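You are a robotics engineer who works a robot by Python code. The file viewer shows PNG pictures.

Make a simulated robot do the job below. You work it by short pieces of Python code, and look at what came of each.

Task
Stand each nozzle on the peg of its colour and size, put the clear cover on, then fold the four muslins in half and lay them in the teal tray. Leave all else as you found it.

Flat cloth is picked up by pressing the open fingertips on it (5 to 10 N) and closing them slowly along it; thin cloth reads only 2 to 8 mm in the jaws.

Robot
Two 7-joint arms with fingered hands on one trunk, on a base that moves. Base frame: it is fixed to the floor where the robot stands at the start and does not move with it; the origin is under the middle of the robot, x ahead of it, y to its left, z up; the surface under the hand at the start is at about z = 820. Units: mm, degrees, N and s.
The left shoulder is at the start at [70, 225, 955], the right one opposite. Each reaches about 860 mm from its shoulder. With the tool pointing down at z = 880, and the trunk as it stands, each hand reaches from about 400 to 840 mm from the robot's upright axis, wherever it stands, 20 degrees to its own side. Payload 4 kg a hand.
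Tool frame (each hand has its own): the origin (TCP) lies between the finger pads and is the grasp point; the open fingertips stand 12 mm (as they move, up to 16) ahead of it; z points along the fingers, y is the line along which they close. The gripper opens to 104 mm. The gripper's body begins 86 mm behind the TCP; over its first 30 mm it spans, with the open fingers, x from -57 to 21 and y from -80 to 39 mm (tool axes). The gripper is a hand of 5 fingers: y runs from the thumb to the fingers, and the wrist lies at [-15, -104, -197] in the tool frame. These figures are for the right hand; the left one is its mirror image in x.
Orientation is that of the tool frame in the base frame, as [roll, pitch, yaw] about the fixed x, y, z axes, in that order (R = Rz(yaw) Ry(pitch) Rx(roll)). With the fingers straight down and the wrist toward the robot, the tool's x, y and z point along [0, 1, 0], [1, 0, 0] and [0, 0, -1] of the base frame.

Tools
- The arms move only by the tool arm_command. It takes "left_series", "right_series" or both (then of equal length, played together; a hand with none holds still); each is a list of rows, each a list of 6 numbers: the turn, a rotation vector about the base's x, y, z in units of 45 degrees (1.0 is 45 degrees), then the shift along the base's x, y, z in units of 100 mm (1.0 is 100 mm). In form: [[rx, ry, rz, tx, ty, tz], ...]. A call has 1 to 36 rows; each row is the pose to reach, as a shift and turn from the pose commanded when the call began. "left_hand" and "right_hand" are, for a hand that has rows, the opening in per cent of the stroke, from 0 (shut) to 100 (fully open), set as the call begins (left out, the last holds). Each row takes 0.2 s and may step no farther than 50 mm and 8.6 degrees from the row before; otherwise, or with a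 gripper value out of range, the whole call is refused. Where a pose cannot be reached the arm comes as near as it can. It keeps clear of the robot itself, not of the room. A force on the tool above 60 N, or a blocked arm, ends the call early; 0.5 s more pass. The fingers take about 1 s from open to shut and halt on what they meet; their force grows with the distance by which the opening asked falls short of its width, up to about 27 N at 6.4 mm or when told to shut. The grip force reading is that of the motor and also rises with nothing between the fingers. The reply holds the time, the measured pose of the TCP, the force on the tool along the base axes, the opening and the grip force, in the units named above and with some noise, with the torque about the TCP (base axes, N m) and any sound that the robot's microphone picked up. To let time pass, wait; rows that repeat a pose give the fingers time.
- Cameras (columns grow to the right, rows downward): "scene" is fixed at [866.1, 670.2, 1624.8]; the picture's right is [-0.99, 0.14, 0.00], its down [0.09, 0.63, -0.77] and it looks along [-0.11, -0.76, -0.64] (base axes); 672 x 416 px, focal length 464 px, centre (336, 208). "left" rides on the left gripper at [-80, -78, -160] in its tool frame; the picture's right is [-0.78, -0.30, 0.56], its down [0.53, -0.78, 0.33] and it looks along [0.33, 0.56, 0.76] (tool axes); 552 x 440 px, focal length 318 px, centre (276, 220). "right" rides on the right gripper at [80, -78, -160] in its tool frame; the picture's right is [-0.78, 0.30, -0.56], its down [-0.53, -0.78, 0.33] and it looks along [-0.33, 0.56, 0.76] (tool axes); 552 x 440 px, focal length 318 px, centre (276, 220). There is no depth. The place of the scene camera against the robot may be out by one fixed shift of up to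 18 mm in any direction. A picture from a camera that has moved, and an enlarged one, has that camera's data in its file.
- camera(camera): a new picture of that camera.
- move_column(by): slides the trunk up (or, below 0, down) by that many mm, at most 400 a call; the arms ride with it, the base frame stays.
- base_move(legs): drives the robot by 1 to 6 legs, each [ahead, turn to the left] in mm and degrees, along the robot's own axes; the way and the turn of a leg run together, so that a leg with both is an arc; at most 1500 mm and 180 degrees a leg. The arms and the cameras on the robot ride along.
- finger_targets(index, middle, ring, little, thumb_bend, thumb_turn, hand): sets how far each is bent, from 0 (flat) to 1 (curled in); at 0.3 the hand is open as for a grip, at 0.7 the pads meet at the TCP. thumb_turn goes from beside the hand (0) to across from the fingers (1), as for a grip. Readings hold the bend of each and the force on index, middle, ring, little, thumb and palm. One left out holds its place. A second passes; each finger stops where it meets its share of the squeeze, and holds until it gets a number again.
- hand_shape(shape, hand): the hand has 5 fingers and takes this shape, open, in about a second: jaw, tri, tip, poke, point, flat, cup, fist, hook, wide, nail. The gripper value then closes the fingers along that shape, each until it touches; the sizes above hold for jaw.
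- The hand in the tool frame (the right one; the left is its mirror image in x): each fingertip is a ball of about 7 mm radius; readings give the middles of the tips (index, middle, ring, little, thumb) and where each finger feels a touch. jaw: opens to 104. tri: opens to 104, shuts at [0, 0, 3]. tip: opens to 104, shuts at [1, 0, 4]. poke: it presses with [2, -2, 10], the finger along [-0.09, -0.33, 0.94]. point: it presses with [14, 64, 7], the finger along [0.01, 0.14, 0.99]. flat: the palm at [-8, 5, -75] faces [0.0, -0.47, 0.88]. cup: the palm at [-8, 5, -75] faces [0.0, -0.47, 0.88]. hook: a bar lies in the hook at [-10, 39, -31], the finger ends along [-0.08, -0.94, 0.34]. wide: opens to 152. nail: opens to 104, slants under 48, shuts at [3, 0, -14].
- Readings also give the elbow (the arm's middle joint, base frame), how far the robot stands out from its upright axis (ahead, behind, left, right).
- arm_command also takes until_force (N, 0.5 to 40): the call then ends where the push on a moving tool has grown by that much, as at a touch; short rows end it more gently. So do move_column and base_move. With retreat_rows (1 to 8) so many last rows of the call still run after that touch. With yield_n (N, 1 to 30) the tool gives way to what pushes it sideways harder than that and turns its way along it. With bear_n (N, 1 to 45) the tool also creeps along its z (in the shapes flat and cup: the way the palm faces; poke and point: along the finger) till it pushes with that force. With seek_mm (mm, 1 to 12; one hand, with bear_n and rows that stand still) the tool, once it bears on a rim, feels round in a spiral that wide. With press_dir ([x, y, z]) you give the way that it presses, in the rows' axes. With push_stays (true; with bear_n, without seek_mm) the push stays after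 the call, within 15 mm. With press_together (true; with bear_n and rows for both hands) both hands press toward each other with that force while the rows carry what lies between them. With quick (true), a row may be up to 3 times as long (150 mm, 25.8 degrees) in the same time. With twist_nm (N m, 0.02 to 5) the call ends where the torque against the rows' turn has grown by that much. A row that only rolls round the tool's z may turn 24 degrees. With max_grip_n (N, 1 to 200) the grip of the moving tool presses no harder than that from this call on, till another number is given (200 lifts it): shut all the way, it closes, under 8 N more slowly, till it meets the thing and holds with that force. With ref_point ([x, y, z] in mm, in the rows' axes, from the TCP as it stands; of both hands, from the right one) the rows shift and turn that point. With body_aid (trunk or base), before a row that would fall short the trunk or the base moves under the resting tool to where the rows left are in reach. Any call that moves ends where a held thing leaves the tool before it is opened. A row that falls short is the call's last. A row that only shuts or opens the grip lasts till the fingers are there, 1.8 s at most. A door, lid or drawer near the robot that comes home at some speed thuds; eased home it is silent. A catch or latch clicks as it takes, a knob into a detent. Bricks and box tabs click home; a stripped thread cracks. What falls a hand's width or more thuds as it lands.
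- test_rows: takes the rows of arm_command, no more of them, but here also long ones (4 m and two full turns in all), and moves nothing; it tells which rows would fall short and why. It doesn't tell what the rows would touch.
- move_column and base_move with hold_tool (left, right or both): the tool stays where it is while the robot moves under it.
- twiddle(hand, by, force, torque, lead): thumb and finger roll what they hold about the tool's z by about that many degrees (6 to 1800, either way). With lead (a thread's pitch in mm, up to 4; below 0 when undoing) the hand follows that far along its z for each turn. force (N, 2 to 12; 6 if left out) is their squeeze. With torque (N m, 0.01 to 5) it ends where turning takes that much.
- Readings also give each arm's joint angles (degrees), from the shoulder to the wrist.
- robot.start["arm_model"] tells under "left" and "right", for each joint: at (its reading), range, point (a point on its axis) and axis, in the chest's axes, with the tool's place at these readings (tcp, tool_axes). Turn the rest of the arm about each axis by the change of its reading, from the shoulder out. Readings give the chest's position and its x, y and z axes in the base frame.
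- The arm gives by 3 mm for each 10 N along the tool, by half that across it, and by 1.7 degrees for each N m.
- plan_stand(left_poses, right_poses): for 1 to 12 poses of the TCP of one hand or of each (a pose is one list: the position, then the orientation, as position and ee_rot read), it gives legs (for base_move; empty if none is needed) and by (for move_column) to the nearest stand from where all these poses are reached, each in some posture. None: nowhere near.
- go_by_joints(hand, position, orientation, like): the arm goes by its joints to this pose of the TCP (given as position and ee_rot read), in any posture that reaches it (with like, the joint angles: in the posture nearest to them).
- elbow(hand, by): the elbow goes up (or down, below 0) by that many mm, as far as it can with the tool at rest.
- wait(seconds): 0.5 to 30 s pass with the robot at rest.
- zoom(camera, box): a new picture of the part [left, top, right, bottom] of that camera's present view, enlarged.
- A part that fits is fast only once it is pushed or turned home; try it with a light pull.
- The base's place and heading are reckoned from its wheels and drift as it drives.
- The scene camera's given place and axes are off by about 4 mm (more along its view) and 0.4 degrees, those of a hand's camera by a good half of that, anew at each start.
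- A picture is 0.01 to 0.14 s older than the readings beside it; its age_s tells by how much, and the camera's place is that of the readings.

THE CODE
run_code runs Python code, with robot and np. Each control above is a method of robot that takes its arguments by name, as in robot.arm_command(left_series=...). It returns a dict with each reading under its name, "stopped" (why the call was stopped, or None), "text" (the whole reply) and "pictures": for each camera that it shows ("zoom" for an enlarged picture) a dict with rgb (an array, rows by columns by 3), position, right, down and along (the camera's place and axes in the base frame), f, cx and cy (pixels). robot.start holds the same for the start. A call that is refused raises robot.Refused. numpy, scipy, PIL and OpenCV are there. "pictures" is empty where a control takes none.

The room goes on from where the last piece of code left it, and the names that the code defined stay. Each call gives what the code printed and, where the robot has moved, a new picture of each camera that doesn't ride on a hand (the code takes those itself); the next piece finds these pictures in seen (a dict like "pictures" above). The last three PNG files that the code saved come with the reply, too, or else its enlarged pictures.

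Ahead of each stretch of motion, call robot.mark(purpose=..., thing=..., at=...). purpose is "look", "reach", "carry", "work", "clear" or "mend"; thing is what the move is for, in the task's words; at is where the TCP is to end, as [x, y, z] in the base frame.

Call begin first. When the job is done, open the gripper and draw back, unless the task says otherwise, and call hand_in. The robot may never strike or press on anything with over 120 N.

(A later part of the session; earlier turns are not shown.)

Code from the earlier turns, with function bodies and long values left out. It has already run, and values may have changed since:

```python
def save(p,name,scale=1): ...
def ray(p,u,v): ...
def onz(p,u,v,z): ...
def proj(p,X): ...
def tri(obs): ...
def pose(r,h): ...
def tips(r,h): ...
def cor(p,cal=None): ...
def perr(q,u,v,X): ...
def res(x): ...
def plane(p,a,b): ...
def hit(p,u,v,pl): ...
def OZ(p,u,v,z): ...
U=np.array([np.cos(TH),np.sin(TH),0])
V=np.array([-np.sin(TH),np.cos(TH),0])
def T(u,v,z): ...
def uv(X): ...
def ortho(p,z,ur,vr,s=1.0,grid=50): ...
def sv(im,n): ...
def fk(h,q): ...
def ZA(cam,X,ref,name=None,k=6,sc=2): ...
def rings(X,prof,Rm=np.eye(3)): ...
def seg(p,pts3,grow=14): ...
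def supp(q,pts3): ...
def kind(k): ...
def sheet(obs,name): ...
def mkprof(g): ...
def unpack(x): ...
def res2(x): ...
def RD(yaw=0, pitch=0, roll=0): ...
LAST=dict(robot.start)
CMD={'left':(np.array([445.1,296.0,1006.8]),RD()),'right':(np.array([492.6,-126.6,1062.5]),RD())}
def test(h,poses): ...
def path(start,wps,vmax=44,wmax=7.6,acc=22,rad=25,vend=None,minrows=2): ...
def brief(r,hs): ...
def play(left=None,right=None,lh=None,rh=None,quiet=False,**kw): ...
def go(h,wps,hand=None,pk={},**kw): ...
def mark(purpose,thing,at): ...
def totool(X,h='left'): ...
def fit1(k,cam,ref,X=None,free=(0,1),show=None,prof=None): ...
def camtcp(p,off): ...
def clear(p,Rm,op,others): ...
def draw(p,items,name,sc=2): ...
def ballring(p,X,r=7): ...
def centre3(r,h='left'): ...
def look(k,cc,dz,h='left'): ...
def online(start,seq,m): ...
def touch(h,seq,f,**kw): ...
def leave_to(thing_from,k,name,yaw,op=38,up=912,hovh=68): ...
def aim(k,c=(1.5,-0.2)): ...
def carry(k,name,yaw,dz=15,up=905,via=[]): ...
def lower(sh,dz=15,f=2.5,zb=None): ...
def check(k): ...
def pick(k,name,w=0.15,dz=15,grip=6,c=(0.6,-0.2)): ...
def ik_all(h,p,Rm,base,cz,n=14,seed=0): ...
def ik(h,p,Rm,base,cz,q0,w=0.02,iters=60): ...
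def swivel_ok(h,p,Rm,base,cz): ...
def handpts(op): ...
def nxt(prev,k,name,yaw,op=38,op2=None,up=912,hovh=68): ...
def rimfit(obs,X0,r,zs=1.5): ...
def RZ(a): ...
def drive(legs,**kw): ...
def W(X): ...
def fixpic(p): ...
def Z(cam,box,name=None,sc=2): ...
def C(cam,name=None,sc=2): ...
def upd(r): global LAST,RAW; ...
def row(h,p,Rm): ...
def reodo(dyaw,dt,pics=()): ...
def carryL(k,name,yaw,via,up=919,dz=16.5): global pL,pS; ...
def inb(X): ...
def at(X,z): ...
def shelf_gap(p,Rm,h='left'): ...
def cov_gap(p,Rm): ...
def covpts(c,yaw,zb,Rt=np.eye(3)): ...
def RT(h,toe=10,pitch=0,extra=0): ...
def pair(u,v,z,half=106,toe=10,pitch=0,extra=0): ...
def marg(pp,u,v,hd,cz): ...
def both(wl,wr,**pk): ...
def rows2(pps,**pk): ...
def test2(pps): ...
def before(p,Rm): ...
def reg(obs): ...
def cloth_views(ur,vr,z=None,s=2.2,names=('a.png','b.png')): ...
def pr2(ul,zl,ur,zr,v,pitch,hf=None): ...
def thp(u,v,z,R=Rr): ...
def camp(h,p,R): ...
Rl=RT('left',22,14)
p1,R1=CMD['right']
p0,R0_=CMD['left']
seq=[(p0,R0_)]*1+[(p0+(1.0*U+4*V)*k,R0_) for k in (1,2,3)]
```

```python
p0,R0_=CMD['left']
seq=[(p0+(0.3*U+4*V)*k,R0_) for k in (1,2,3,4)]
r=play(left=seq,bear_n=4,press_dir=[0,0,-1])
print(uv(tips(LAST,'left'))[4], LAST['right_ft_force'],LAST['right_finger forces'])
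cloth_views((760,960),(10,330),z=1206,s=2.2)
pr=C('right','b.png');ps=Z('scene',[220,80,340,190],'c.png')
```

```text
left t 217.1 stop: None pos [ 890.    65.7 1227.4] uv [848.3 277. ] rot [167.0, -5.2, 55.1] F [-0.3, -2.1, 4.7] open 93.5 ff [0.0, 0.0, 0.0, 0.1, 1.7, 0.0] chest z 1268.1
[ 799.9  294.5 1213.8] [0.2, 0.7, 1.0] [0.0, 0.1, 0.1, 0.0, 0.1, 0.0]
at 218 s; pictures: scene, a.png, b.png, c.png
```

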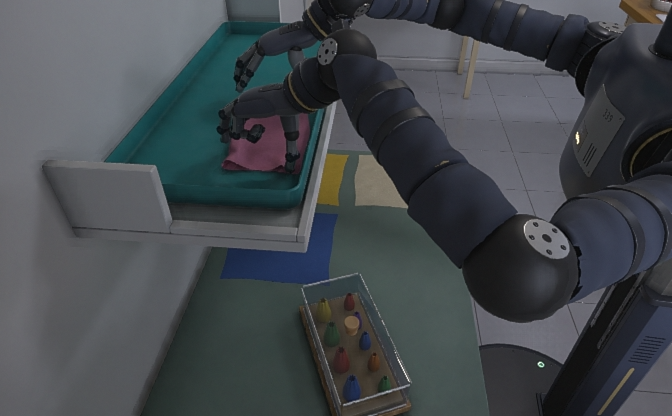

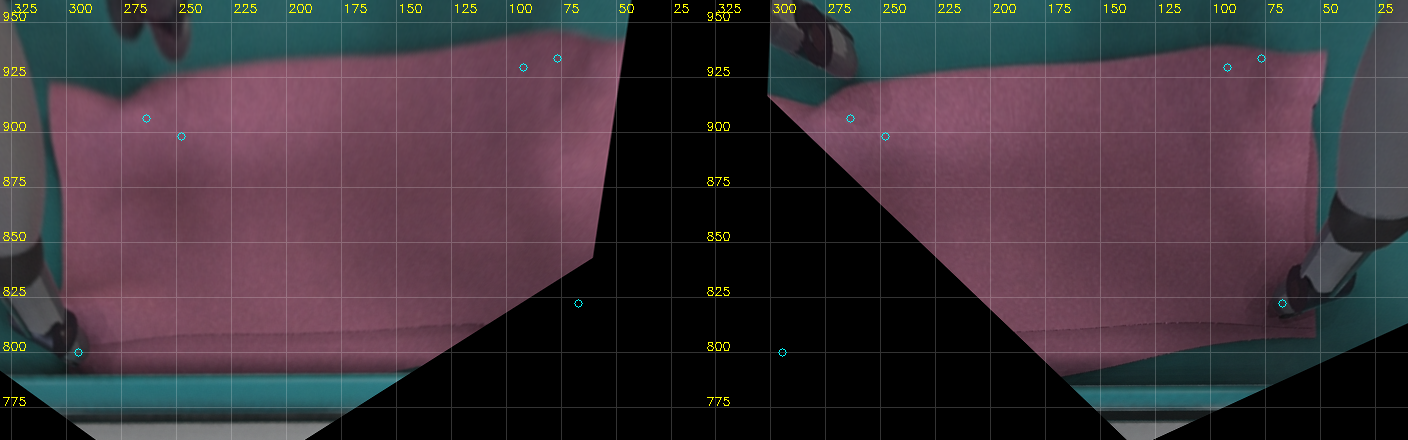

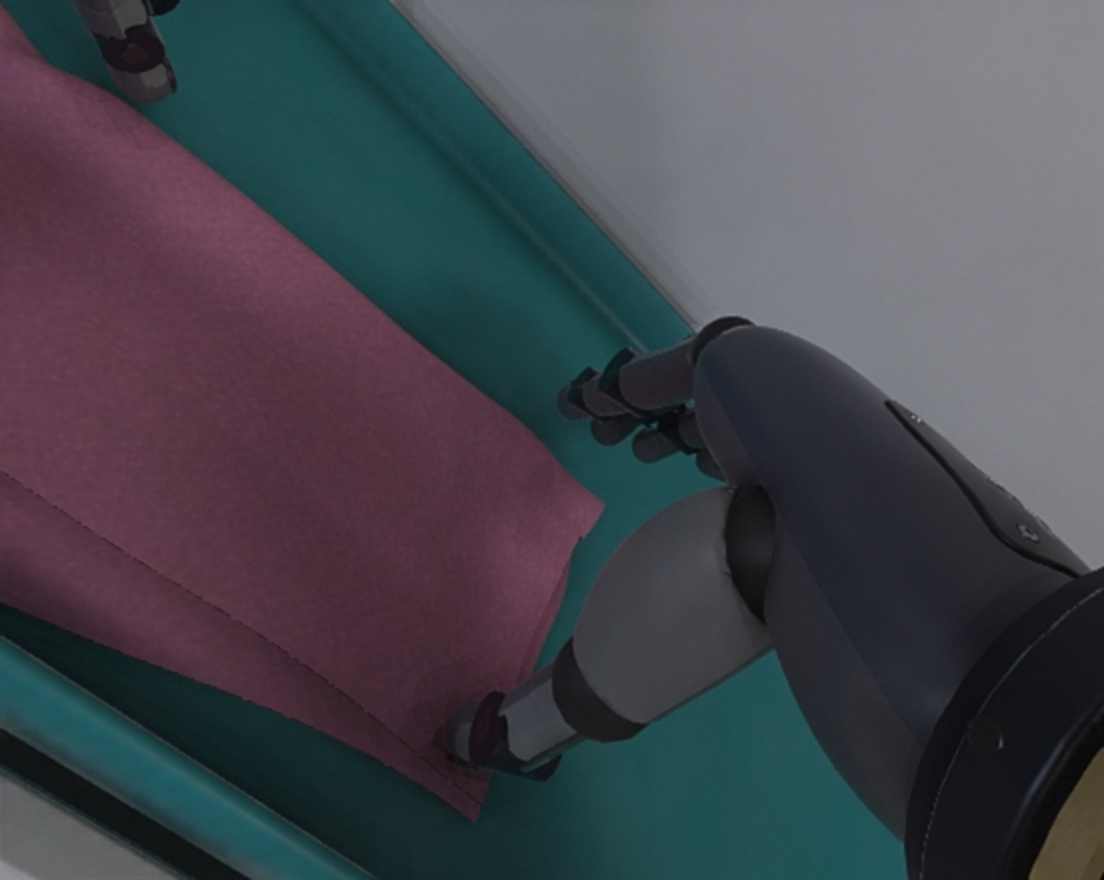

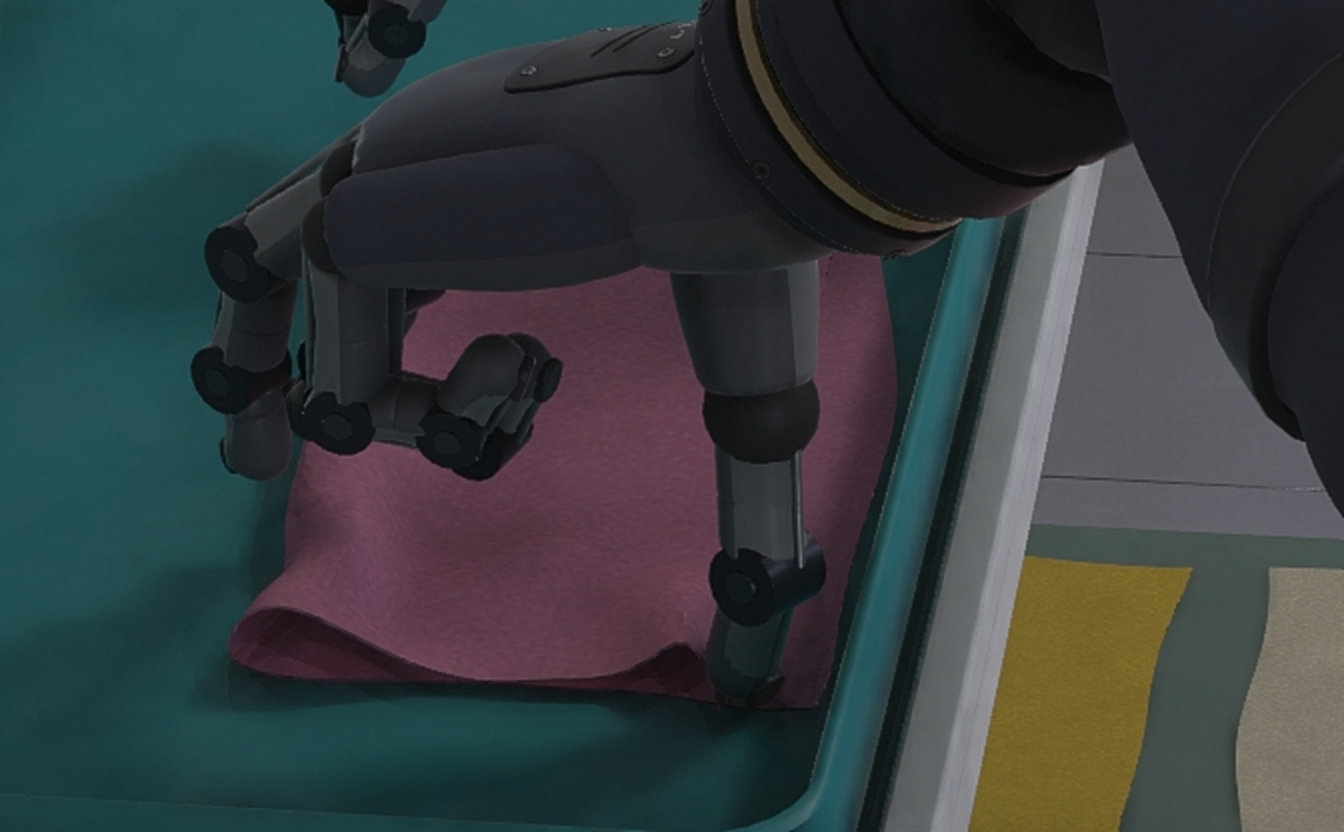

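```python
mark('clear','pink muslin',T(850,280,1290))
pl_,Rl_=CMD['left'];pr_,Rr_=CMD['right']
L_,R_=both([(pl_+[0,0,22],Rl_),(T(848,280,1292),RT('left',12,10))],[(pr_+[0,0,22],Rr_),(T(850,74,1292),RT('right',12,10))],vmax=30,acc=12)
r=play(left=L_,right=R_,lh=100,rh=100)
cloth_views((760,960),(10,330),z=1206,s=2.2)
ps=Z('scene',[220,80,340,190],'c.png')
```

```text
!! off by left [ 2.3  0.7 -3.8]
left t 220.7 stop: None pos [ 892.7   69.4 1288.2] uv [850.1 281.2] rot [170.1, -2.2, 63.9] F [0.1, 0.2, -0.2] open 101.8 ff [0.0, 0.0, 0.0, 0.0, 0.0, 0.0] chest z 1268.2
right t 220.7 stop: None pos [ 842.4 -133.5 1290.9] uv [849.9  72.2] rot [169.9, 2.2, 87.8] F [0.6, -0.5, -0.5] open 103.9 ff [0.1, 0.0, 0.1, 0.1, 0.0, 0.1] chest z 1268.2
at 221 s; pictures: scene, a.png, c.png
```

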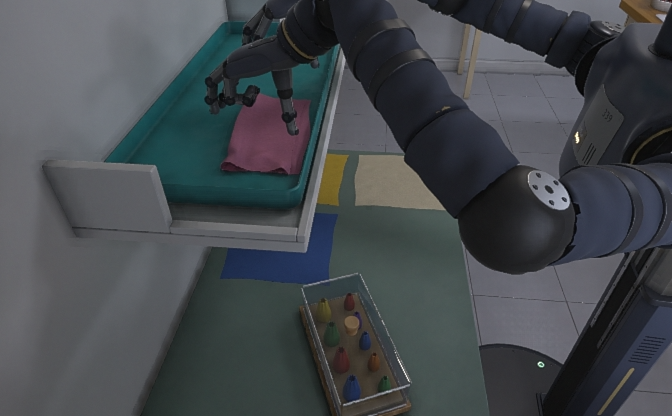

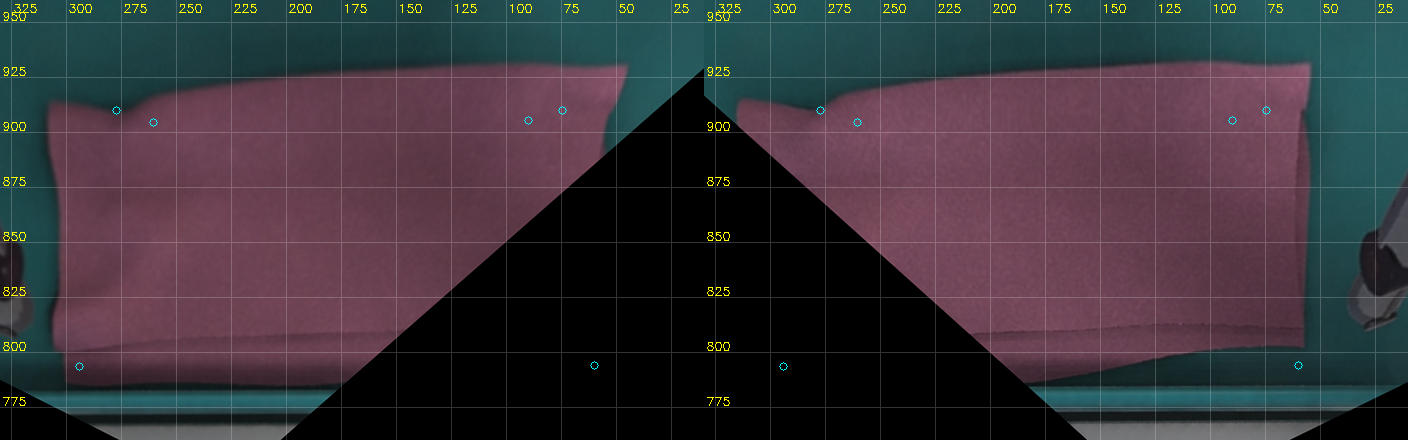

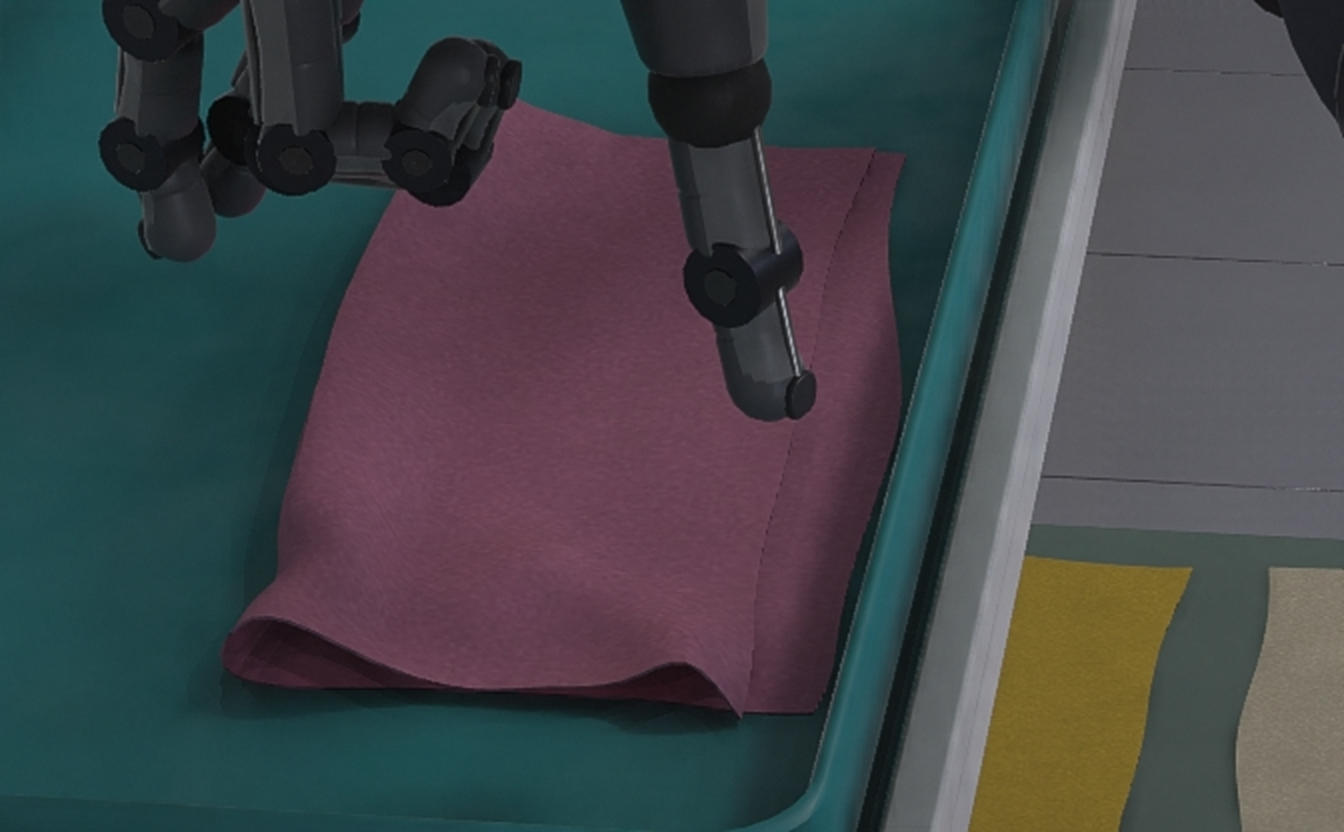

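```python
pps=[pair(665,160,1294,103,10,10),pair(655,80,1070,101,10,10),pair(790,62,935,101,10,8),pair(889,62,885,101,10,0)]
L_,R_=rows2(pps,rad=60)
print(len(L_),min(shelf_gap(*p,'left') for p in L_),min(shelf_gap(*p,'right') for p in R_))
for p in L_:
    tp=uv(p[0]+p[1]@np.array([9,62,4.]));th_=uv(p[0]+p[1]@np.array([0,-62,4.]))
    print(uv(p[0]).round(),tp.round(),th_.round(),round(shelf_gap(*p,'left')))
test2(pps)
```

```text
19 42.678089568748746 42.67808956874873
[ 833.  279. 1292.] [ 895.  275. 1299.] [ 774.  291. 1278.] 80
[ 797.  275. 1293.] [ 859.  272. 1299.] [ 738.  288. 1278.] 80
[ 754.  271. 1293.] [ 817.  268. 1300.] [ 695.  283. 1279.] 80
[ 713.  267. 1293.] [ 775.  265. 1300.] [ 653.  279. 1278.] 80
[ 682.  260. 1282.] [ 744.  258. 1289.] [ 622.  271. 1267.] 76
[ 665.  249. 1256.] [ 728.  247. 1263.] [ 606.  260. 1241.] 64
[ 662.  235. 1217.] [ 724.  233. 1224.] [ 602.  246. 1203.] 46
[ 660.  220. 1177.] [ 722.  218. 1184.] [ 600.  231. 1162.] 46
[ 658.  205. 1136.] [ 720.  203. 1143.] [ 599.  216. 1122.] 48
[ 659.  192. 1097.] [ 722.  190. 1104.] [ 600.  202. 1082.] 59
[ 672.  182. 1061.] [ 735.  180. 1068.] [ 613.  192. 1047.] 68
[ 696.  175. 1029.] [ 759.  174. 1035.] [ 637.  186. 1015.] 71
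[727. 171. 998.] [ 789.  170. 1004.] [667. 182. 985.] 64
[757. 167. 968.] [820. 166. 973.] [697. 178. 955.] 72
[790. 164. 941.] [852. 163. 945.] [730. 175. 928.] 64
[826. 163. 917.] [888. 161. 919.] [765. 174. 908.] 44
[860. 163. 900.] [923. 161. 898.] [799. 174. 893.] 43
[881. 163. 889.] [944. 161. 886.] [820. 174. 884.] 50
[889. 163. 885.] [952. 161. 881.] [828. 174. 881.] 53
every row is in reach
at 221 s; pictures: scene
```

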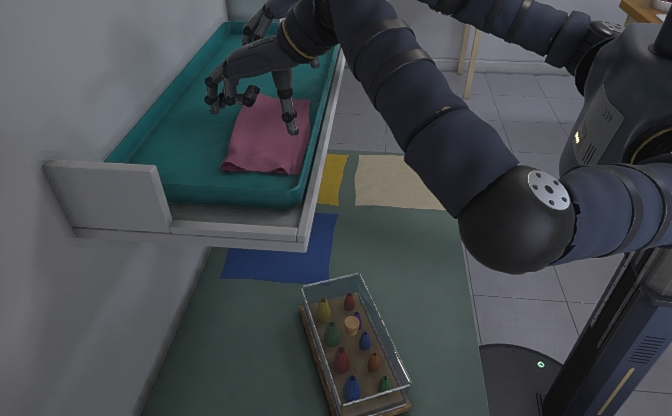

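```python
mark('reach','blue muslin',T(889,163,835))
upd(robot.hand_shape(shape='jaw',hand='left'))
pps=[pair(665,160,1294,103,10,10),pair(655,80,1070,101,10,10),pair(800,62,945,101,10,8)]
L_,R_=rows2(pps,rad=60)
r=play(left=L_,right=R_,lh=100,rh=100)
print(uv(LAST['left_elbow']),uv(LAST['right_elbow']),LAST['left_joint angles'],LAST['right_joint angles'])
cloth_views((730,1040),(-100,230),s=2.0)
```

```text
!! off by left [ 2.4  0.8 -2.4]
left t 226.2 stop: None pos [818.2 -32.6 942.6] uv [802.2 164.3] rot [172.0, -1.5, 65.7] F [-0.1, -0.4, -0.8] open 98.8 ff [0.1, 0.1, 0.0, 0.0, 0.0, 0.0] chest z 1269.8
right t 226.2 stop: None pos [ 767.2 -230.3  944.2] uv [800.  -39.8] rot [171.6, 1.2, 85.9] F [0.2, 0.0, 0.1] open 103.9 ff [0.0, 0.1, 0.0, 0.0, 0.0, 0.0] chest z 1269.8
[ 583.1  482.4 1209.1] [ 467.3 -294.6 1190. ] [79.2, 24.9, -101.7, 94.4, 31.7, -63.3, 82.8] [71.3, 44.1, -90.2, 97.8, 35.3, -49.6, 59.3]
at 226 s; pictures: scene, a.png
```

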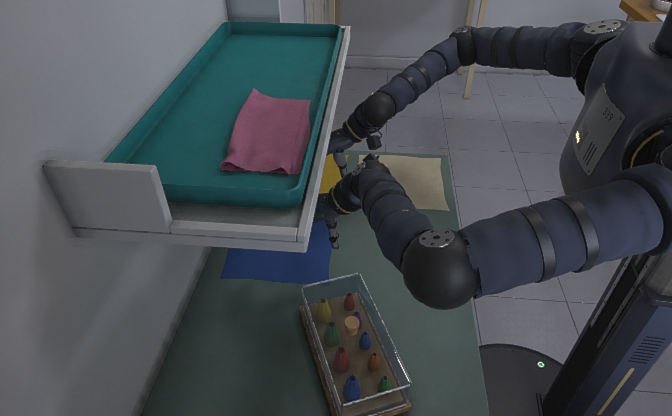

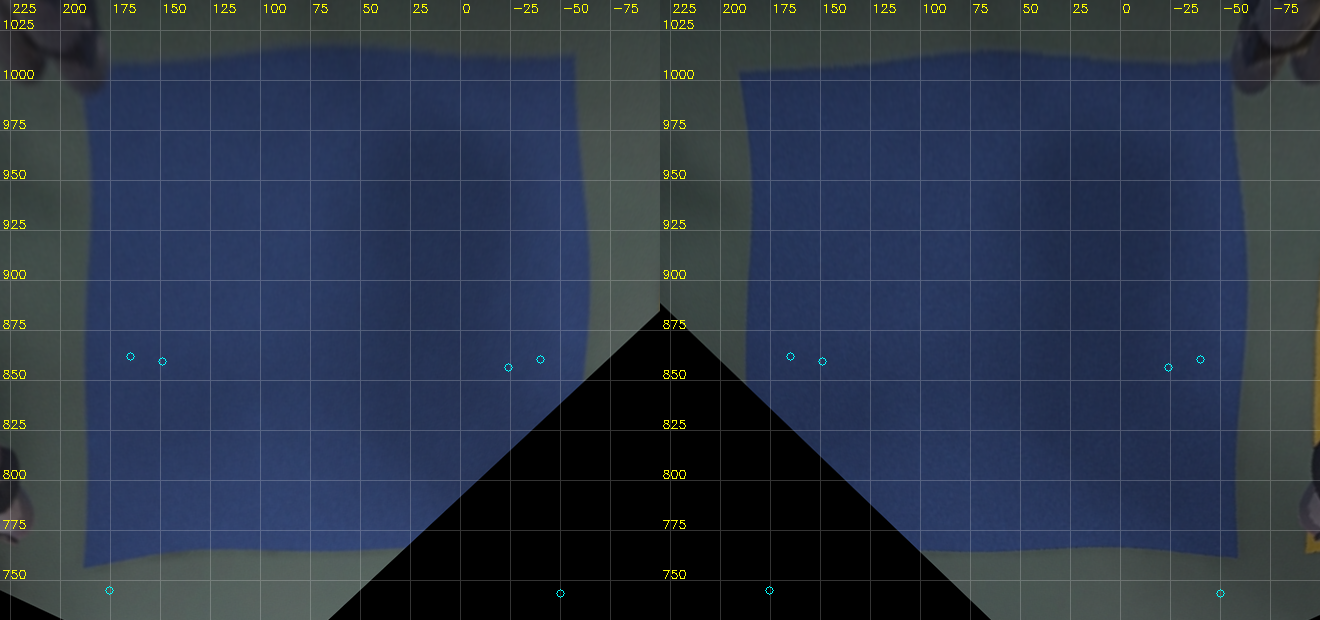

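```python
pps=[pr2(884,890,887,890,62.5,0),pr2(889,835,893,835,62.5,0)]
L_,R_=rows2(pps,rad=35,vend=5)
r=play(left=L_,right=R_)
print(uv(LAST['left_elbow']),uv(LAST['right_elbow']))
mark('work','blue muslin',T(889,163,830))
r=play(left=[CMD['left']]*6,right=[CMD['right']]*6,bear_n=7.5)
for h in ('left','right'): print(uv(tips(LAST,h)).round(1))
cloth_views((730,1040),(-100,230),s=2.0)
ps=Z('scene',[210,190,350,300],'c.png')
```

```text
!! off by left [ 4.9 -0.3 -1.5]
left t 228.1 stop: None pos [907.2 -54.5 833.5] uv [893.8 164.4] rot [179.5, 0.1, 66.1] F [-0.7, 0.5, 0.1] open 98.8 ff [0.1, 0.0, 0.1, 0.1, 0.0, 0.0] chest z 1269.6
right t 228.1 stop: None pos [ 858.2 -251.   832.5] uv [893.3 -38.1] rot [179.7, 0.0, 86.2] F [0.4, -1.0, 0.1] open 103.9 ff [0.0, 0.0, 0.1, 0.0, 0.0, 0.0] chest z 1269.6
[ 588.2  392.  1157.5] [ 524.6 -185.2 1146.9]
left t 229.6 stop: None pos [907.6 -52.9 830.1] uv [893.8 166.1] rot [179.1, -0.2, 66.1] F [0.4, 0.0, 6.7] open 98.2 ff [0.0, 0.0, 0.0, 0.1, 0.0, 0.1] chest z 1269.2
right t 229.6 stop: None pos [ 857.6 -251.2  830.8] uv [892.8 -38.4] rot [179.0, 0.1, 86.0] F [-2.7, 0.1, 6.7] open 97.4 ff [0.0, 0.0, 0.0, 0.0, 0.0, 0.1] chest z 1269.2
[[951.4 150.8 828.4]
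 [953.9 167.1 828.3]
 [956.  183.7 831.5]
 [956.4 198.6 850.3]
 [835.2 176.6 828.2]]
[[949.  -22.8 828.2]
 [953.1 -38.6 827.7]
 [955.1 -55.5 831.8]
 [955.2 -71.  849.7]
 [834.  -49.1 828.6]]
at 230 s; pictures: scene, a.png, c.png
```

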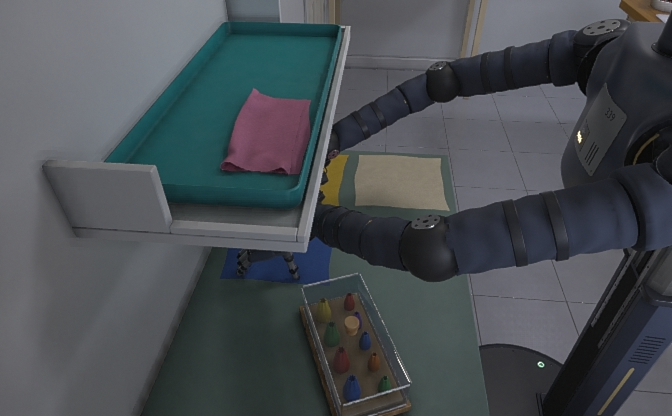

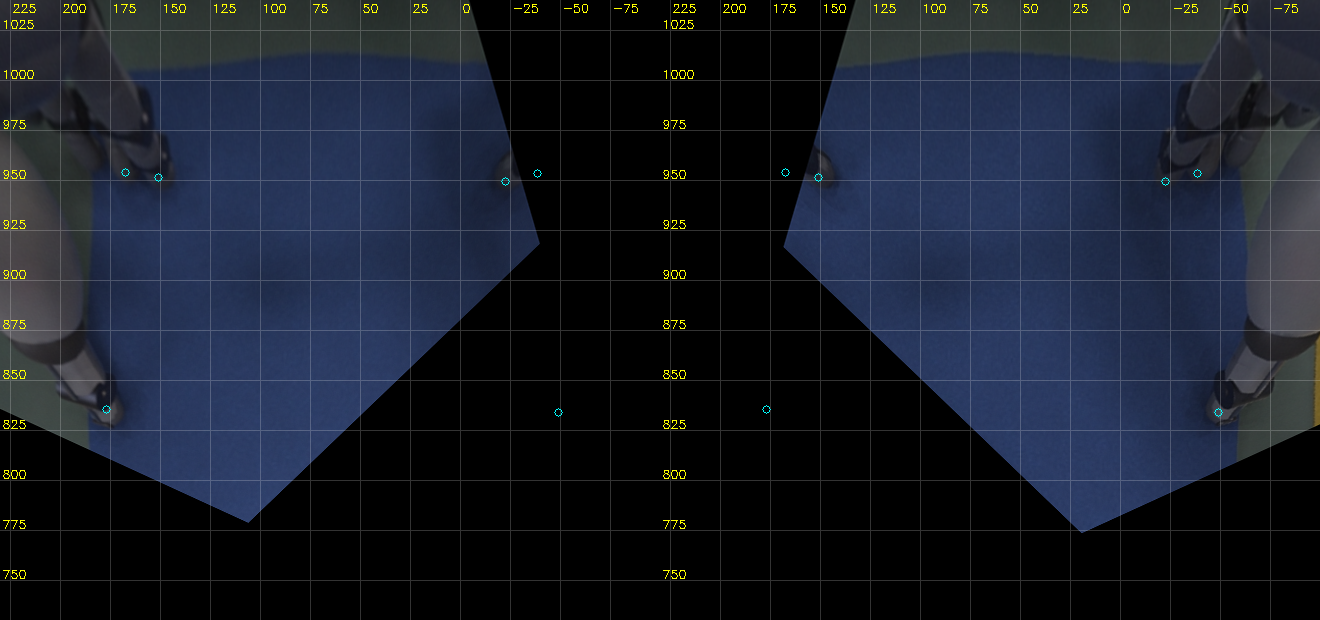

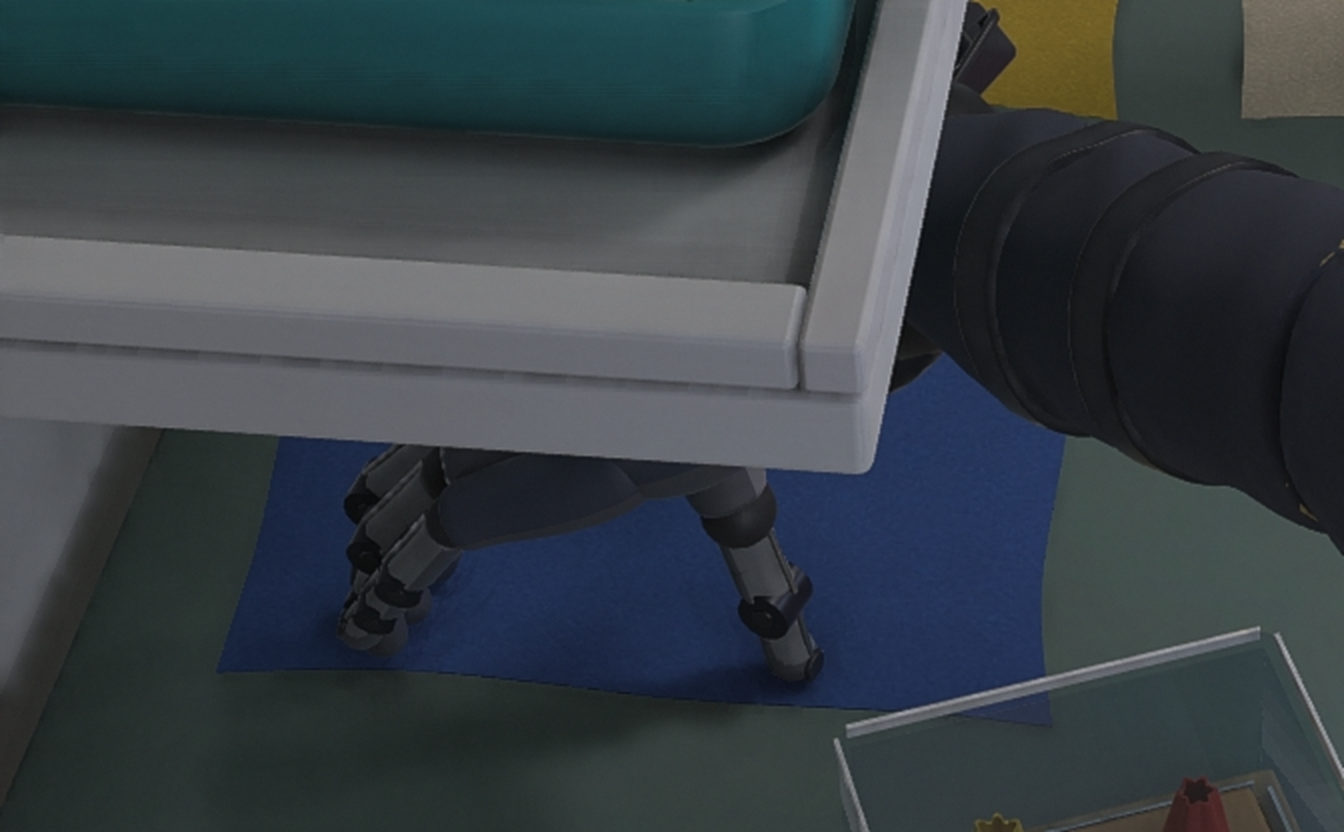

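```python
r=play(left=[CMD['left']]*14,right=[CMD['right']]*14,lh=0,rh=0,bear_n=7,max_grip_n=7.5)
for h in ('left','right'): print(uv(tips(LAST,h)).round(1)[[0,1,4]])
cloth_views((730,1040),(-100,230),s=2.0)
ps=Z('scene',[210,190,350,300],'c.png')
```

```text
left t 235.4 stop: None pos [905.7 -53.8 831.8] uv [892.2 164.7] rot [179.6, 0.1, 65.6] F [-1.4, 1.1, 8.4] open 73.3 ff [0.1, 0.1, 0.0, 0.0, 0.3, 0.0] chest z 1269.2
right t 235.4 stop: None pos [ 858.8 -250.9  831.5] uv [893.9 -37.9] rot [179.4, 0.0, 86.2] F [1.7, 0.0, 7.1] open 74.6 ff [0.0, 0.0, 0.0, 0.0, 0.0, 0.1] chest z 1269.2
[[917.6 154.  829.8]
 [934.8 167.5 828.2]
 [844.9 174.7 827.5]]
[[926.2 -25.5 827.9]
 [933.6 -42.2 827.7]
 [841.1 -47.9 827.1]]
at 235 s; pictures: scene, a.png, c.png
```

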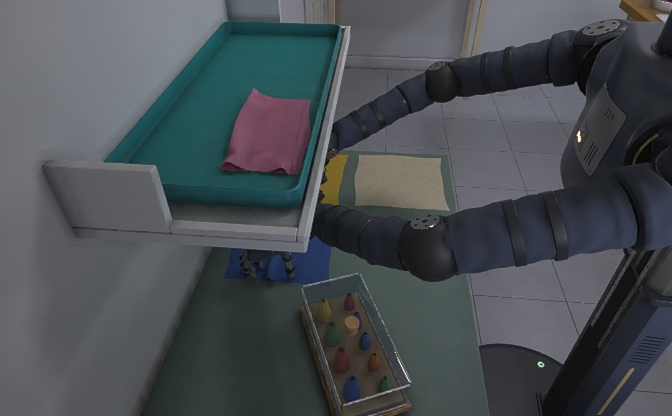

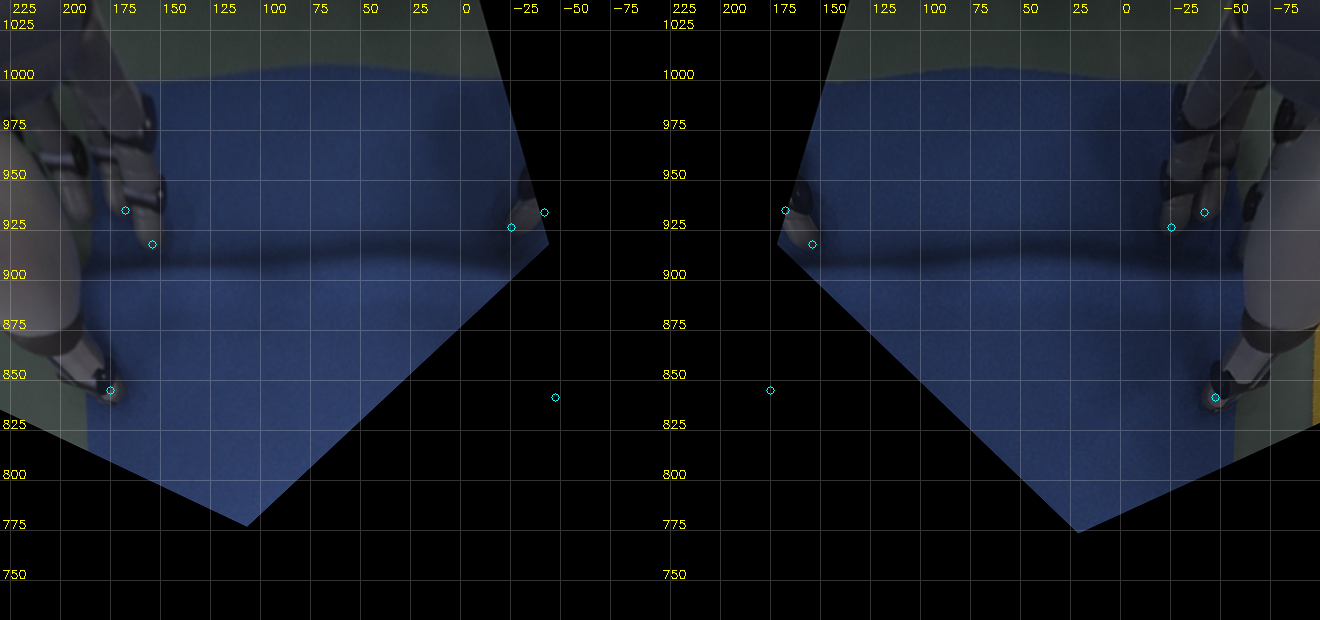

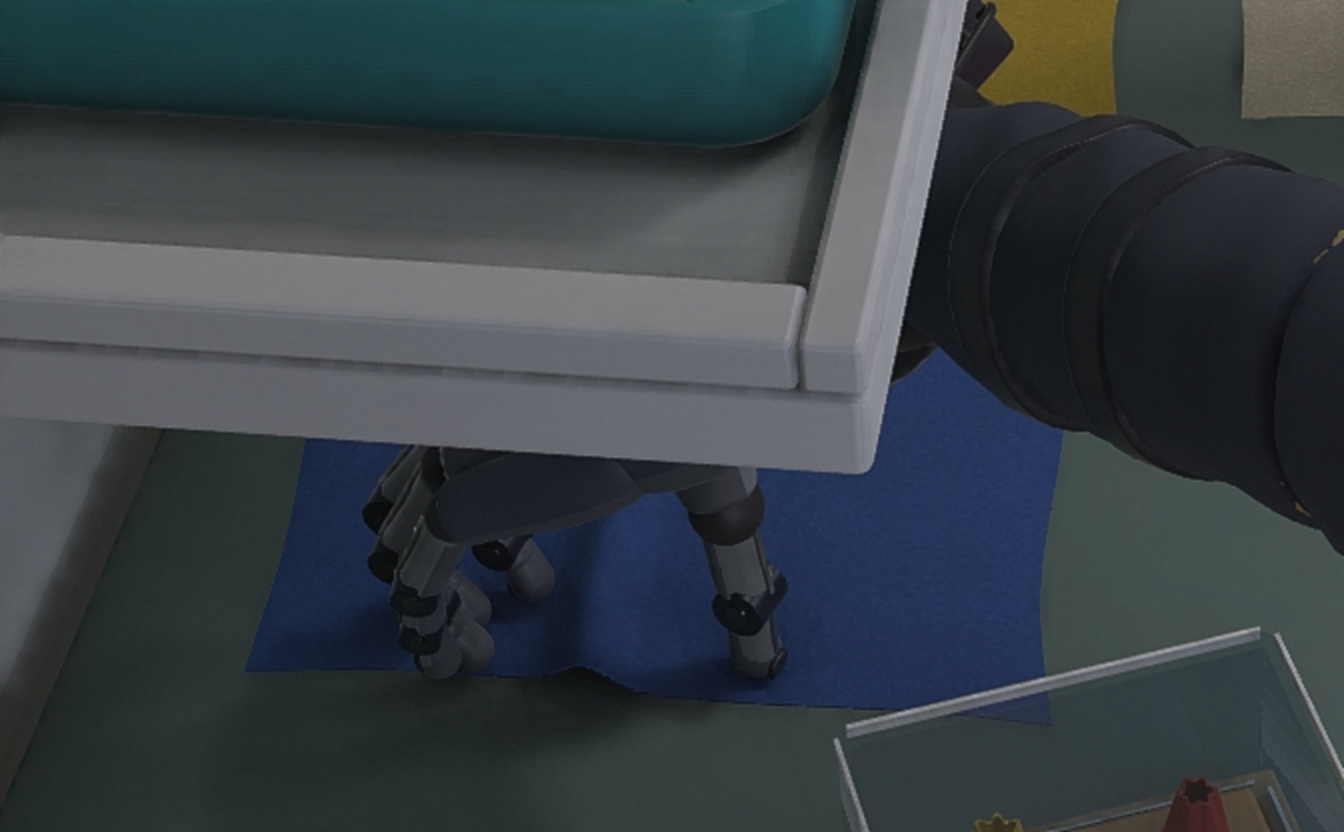

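```python
r=play(left=[CMD['left']]*8,right=[CMD['right']]*8,lh=0,rh=0,bear_n=4,max_grip_n=7.9)
for h in ('left','right'): print(uv(tips(LAST,h)).round(1)[[0,1,4]])
cloth_views((730,1040),(-100,230),s=2.0)
ps=Z('scene',[210,190,350,300],'c.png')
```

```text
left t 237.5 stop: None pos [906.7 -54.  831.7] uv [893.2 164.8] rot [179.6, 0.1, 65.7] F [0.6, -0.4, 4.9] open 20.4 ff [0.1, 0.1, 0.0, 0.0, 0.0, 0.0] chest z 1269.6
right t 237.5 stop: None pos [ 857.7 -250.9  832.5] uv [892.8 -38.1] rot [180.0, 0.0, 86.1] F [-1.6, 0.3, 4.0] open 36.1 ff [0.0, 0.0, 0.0, 0.0, 0.1, 0.0] chest z 1269.6
[[895.4 158.4 829.2]
 [911.4 172.9 829.1]
 [875.8 167.2 830.3]]
[[906.1 -29.3 829.9]
 [915.3 -45.8 828.9]
 [860.9 -42.4 829.8]]
at 238 s; pictures: scene, a.png, c.png
```

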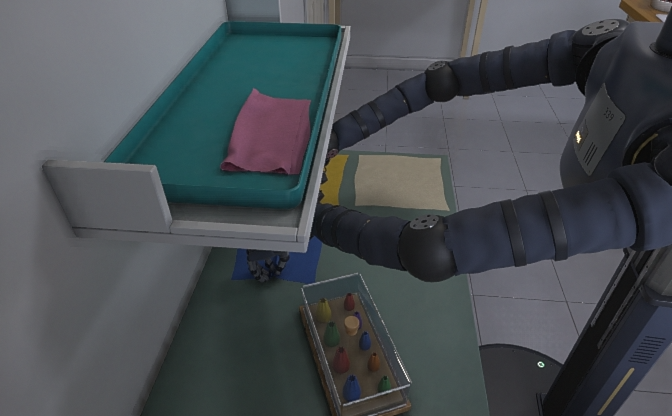

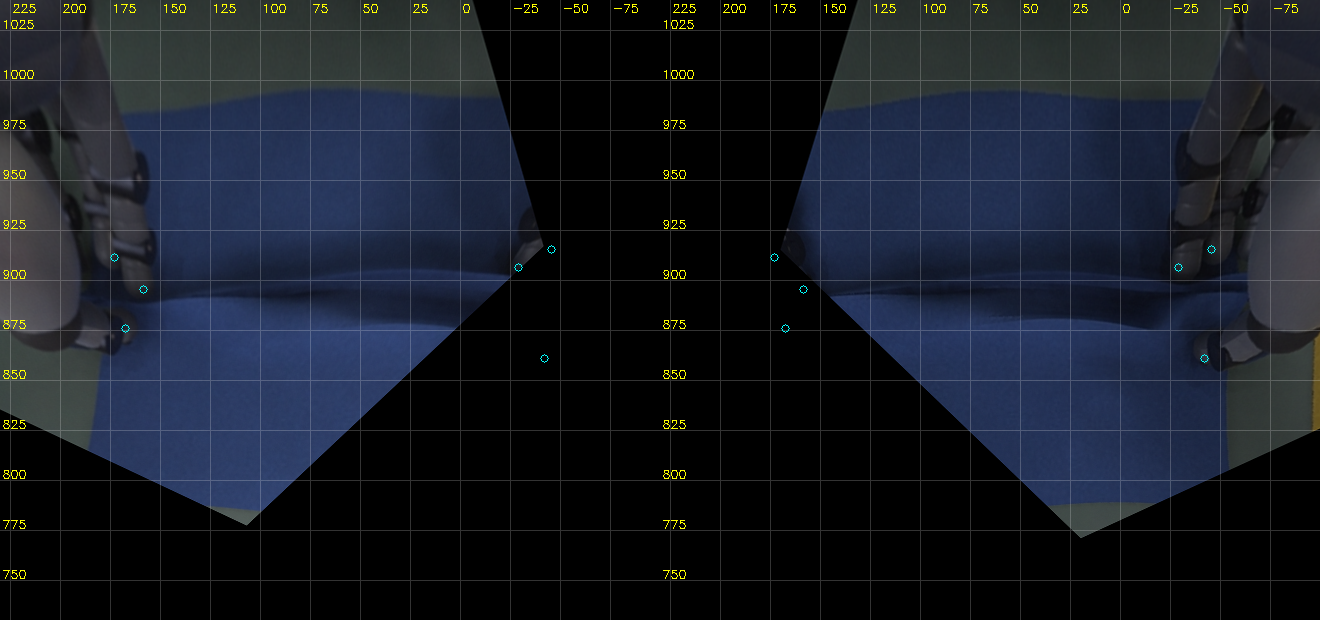

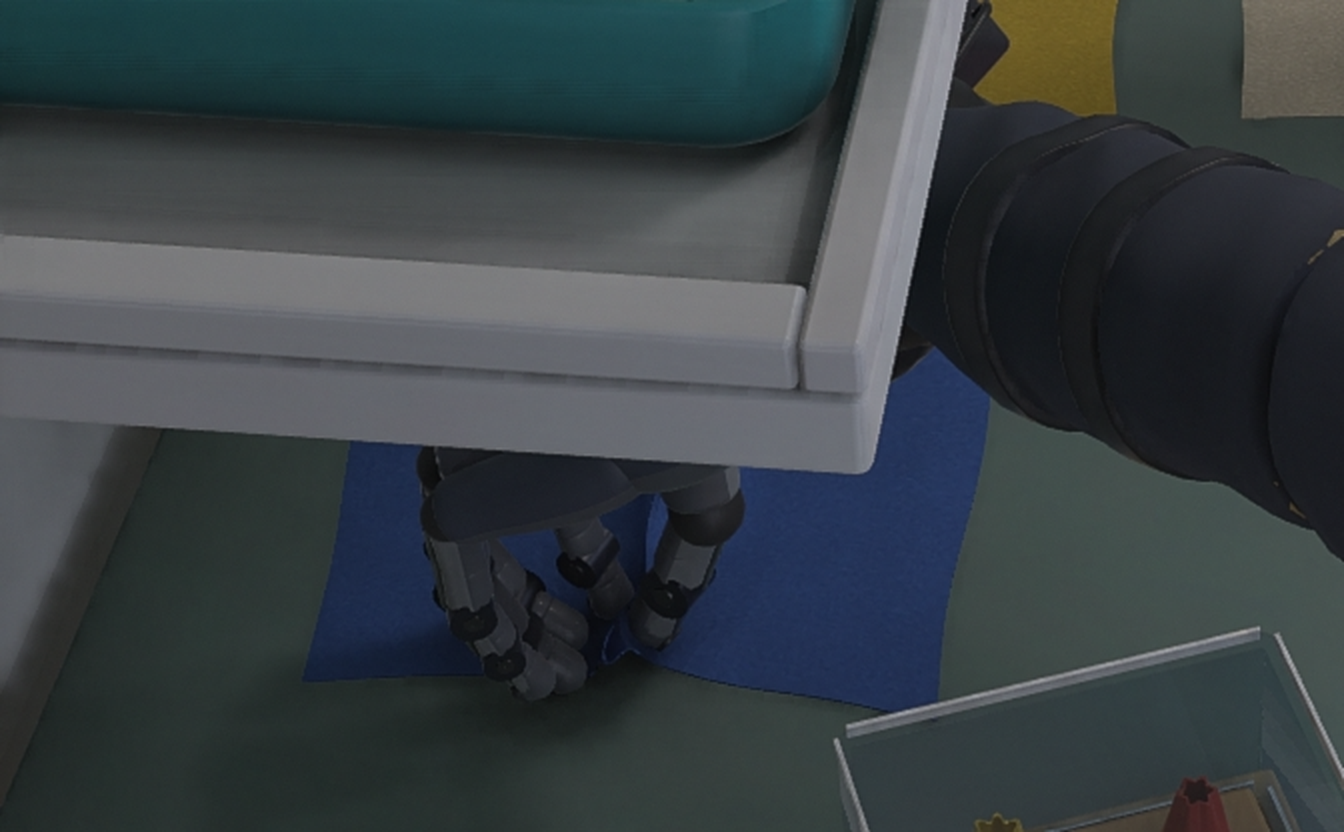

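```python
r=play(left=[CMD['left']]*6,right=[CMD['right']]*6,lh=0,rh=0,bear_n=2.5,max_grip_n=12)
for h in ('left','right'): print(uv(tips(LAST,h)).round(1)[[0,1,4]])
cloth_views((730,1040),(-100,230),s=2.0)
pr=C('right','b.png')
ps=Z('scene',[210,190,350,300],'c.png')
```

```text
left t 240.9 stop: None pos [907.4 -54.6 834.4] uv [894.1 164.4] rot [179.6, 0.2, 65.7] F [1.2, -1.9, 2.3] open 0.2 ff [0.0, 0.0, 0.1, 0.1, 0.0, 0.0] chest z 1269.9
right t 240.9 stop: None pos [ 857.5 -250.5  834.5] uv [892.5 -37.8] rot [179.7, 0.0, 86.1] F [1.7, 1.2, 2.5] open 1.3 ff [0.1, 0.0, 0.0, 0.0, 0.0, 0.1] chest z 1269.9
[[892.1 159.4 832. ]
 [896.6 175.6 830.4]
 [880.5 166.3 831.2]]
[[890.9 -30.7 830.9]
 [895.8 -49.4 831.3]
 [879.2 -39.5 832.9]]
at 241 s; pictures: scene, a.png, b.png, c.png
```

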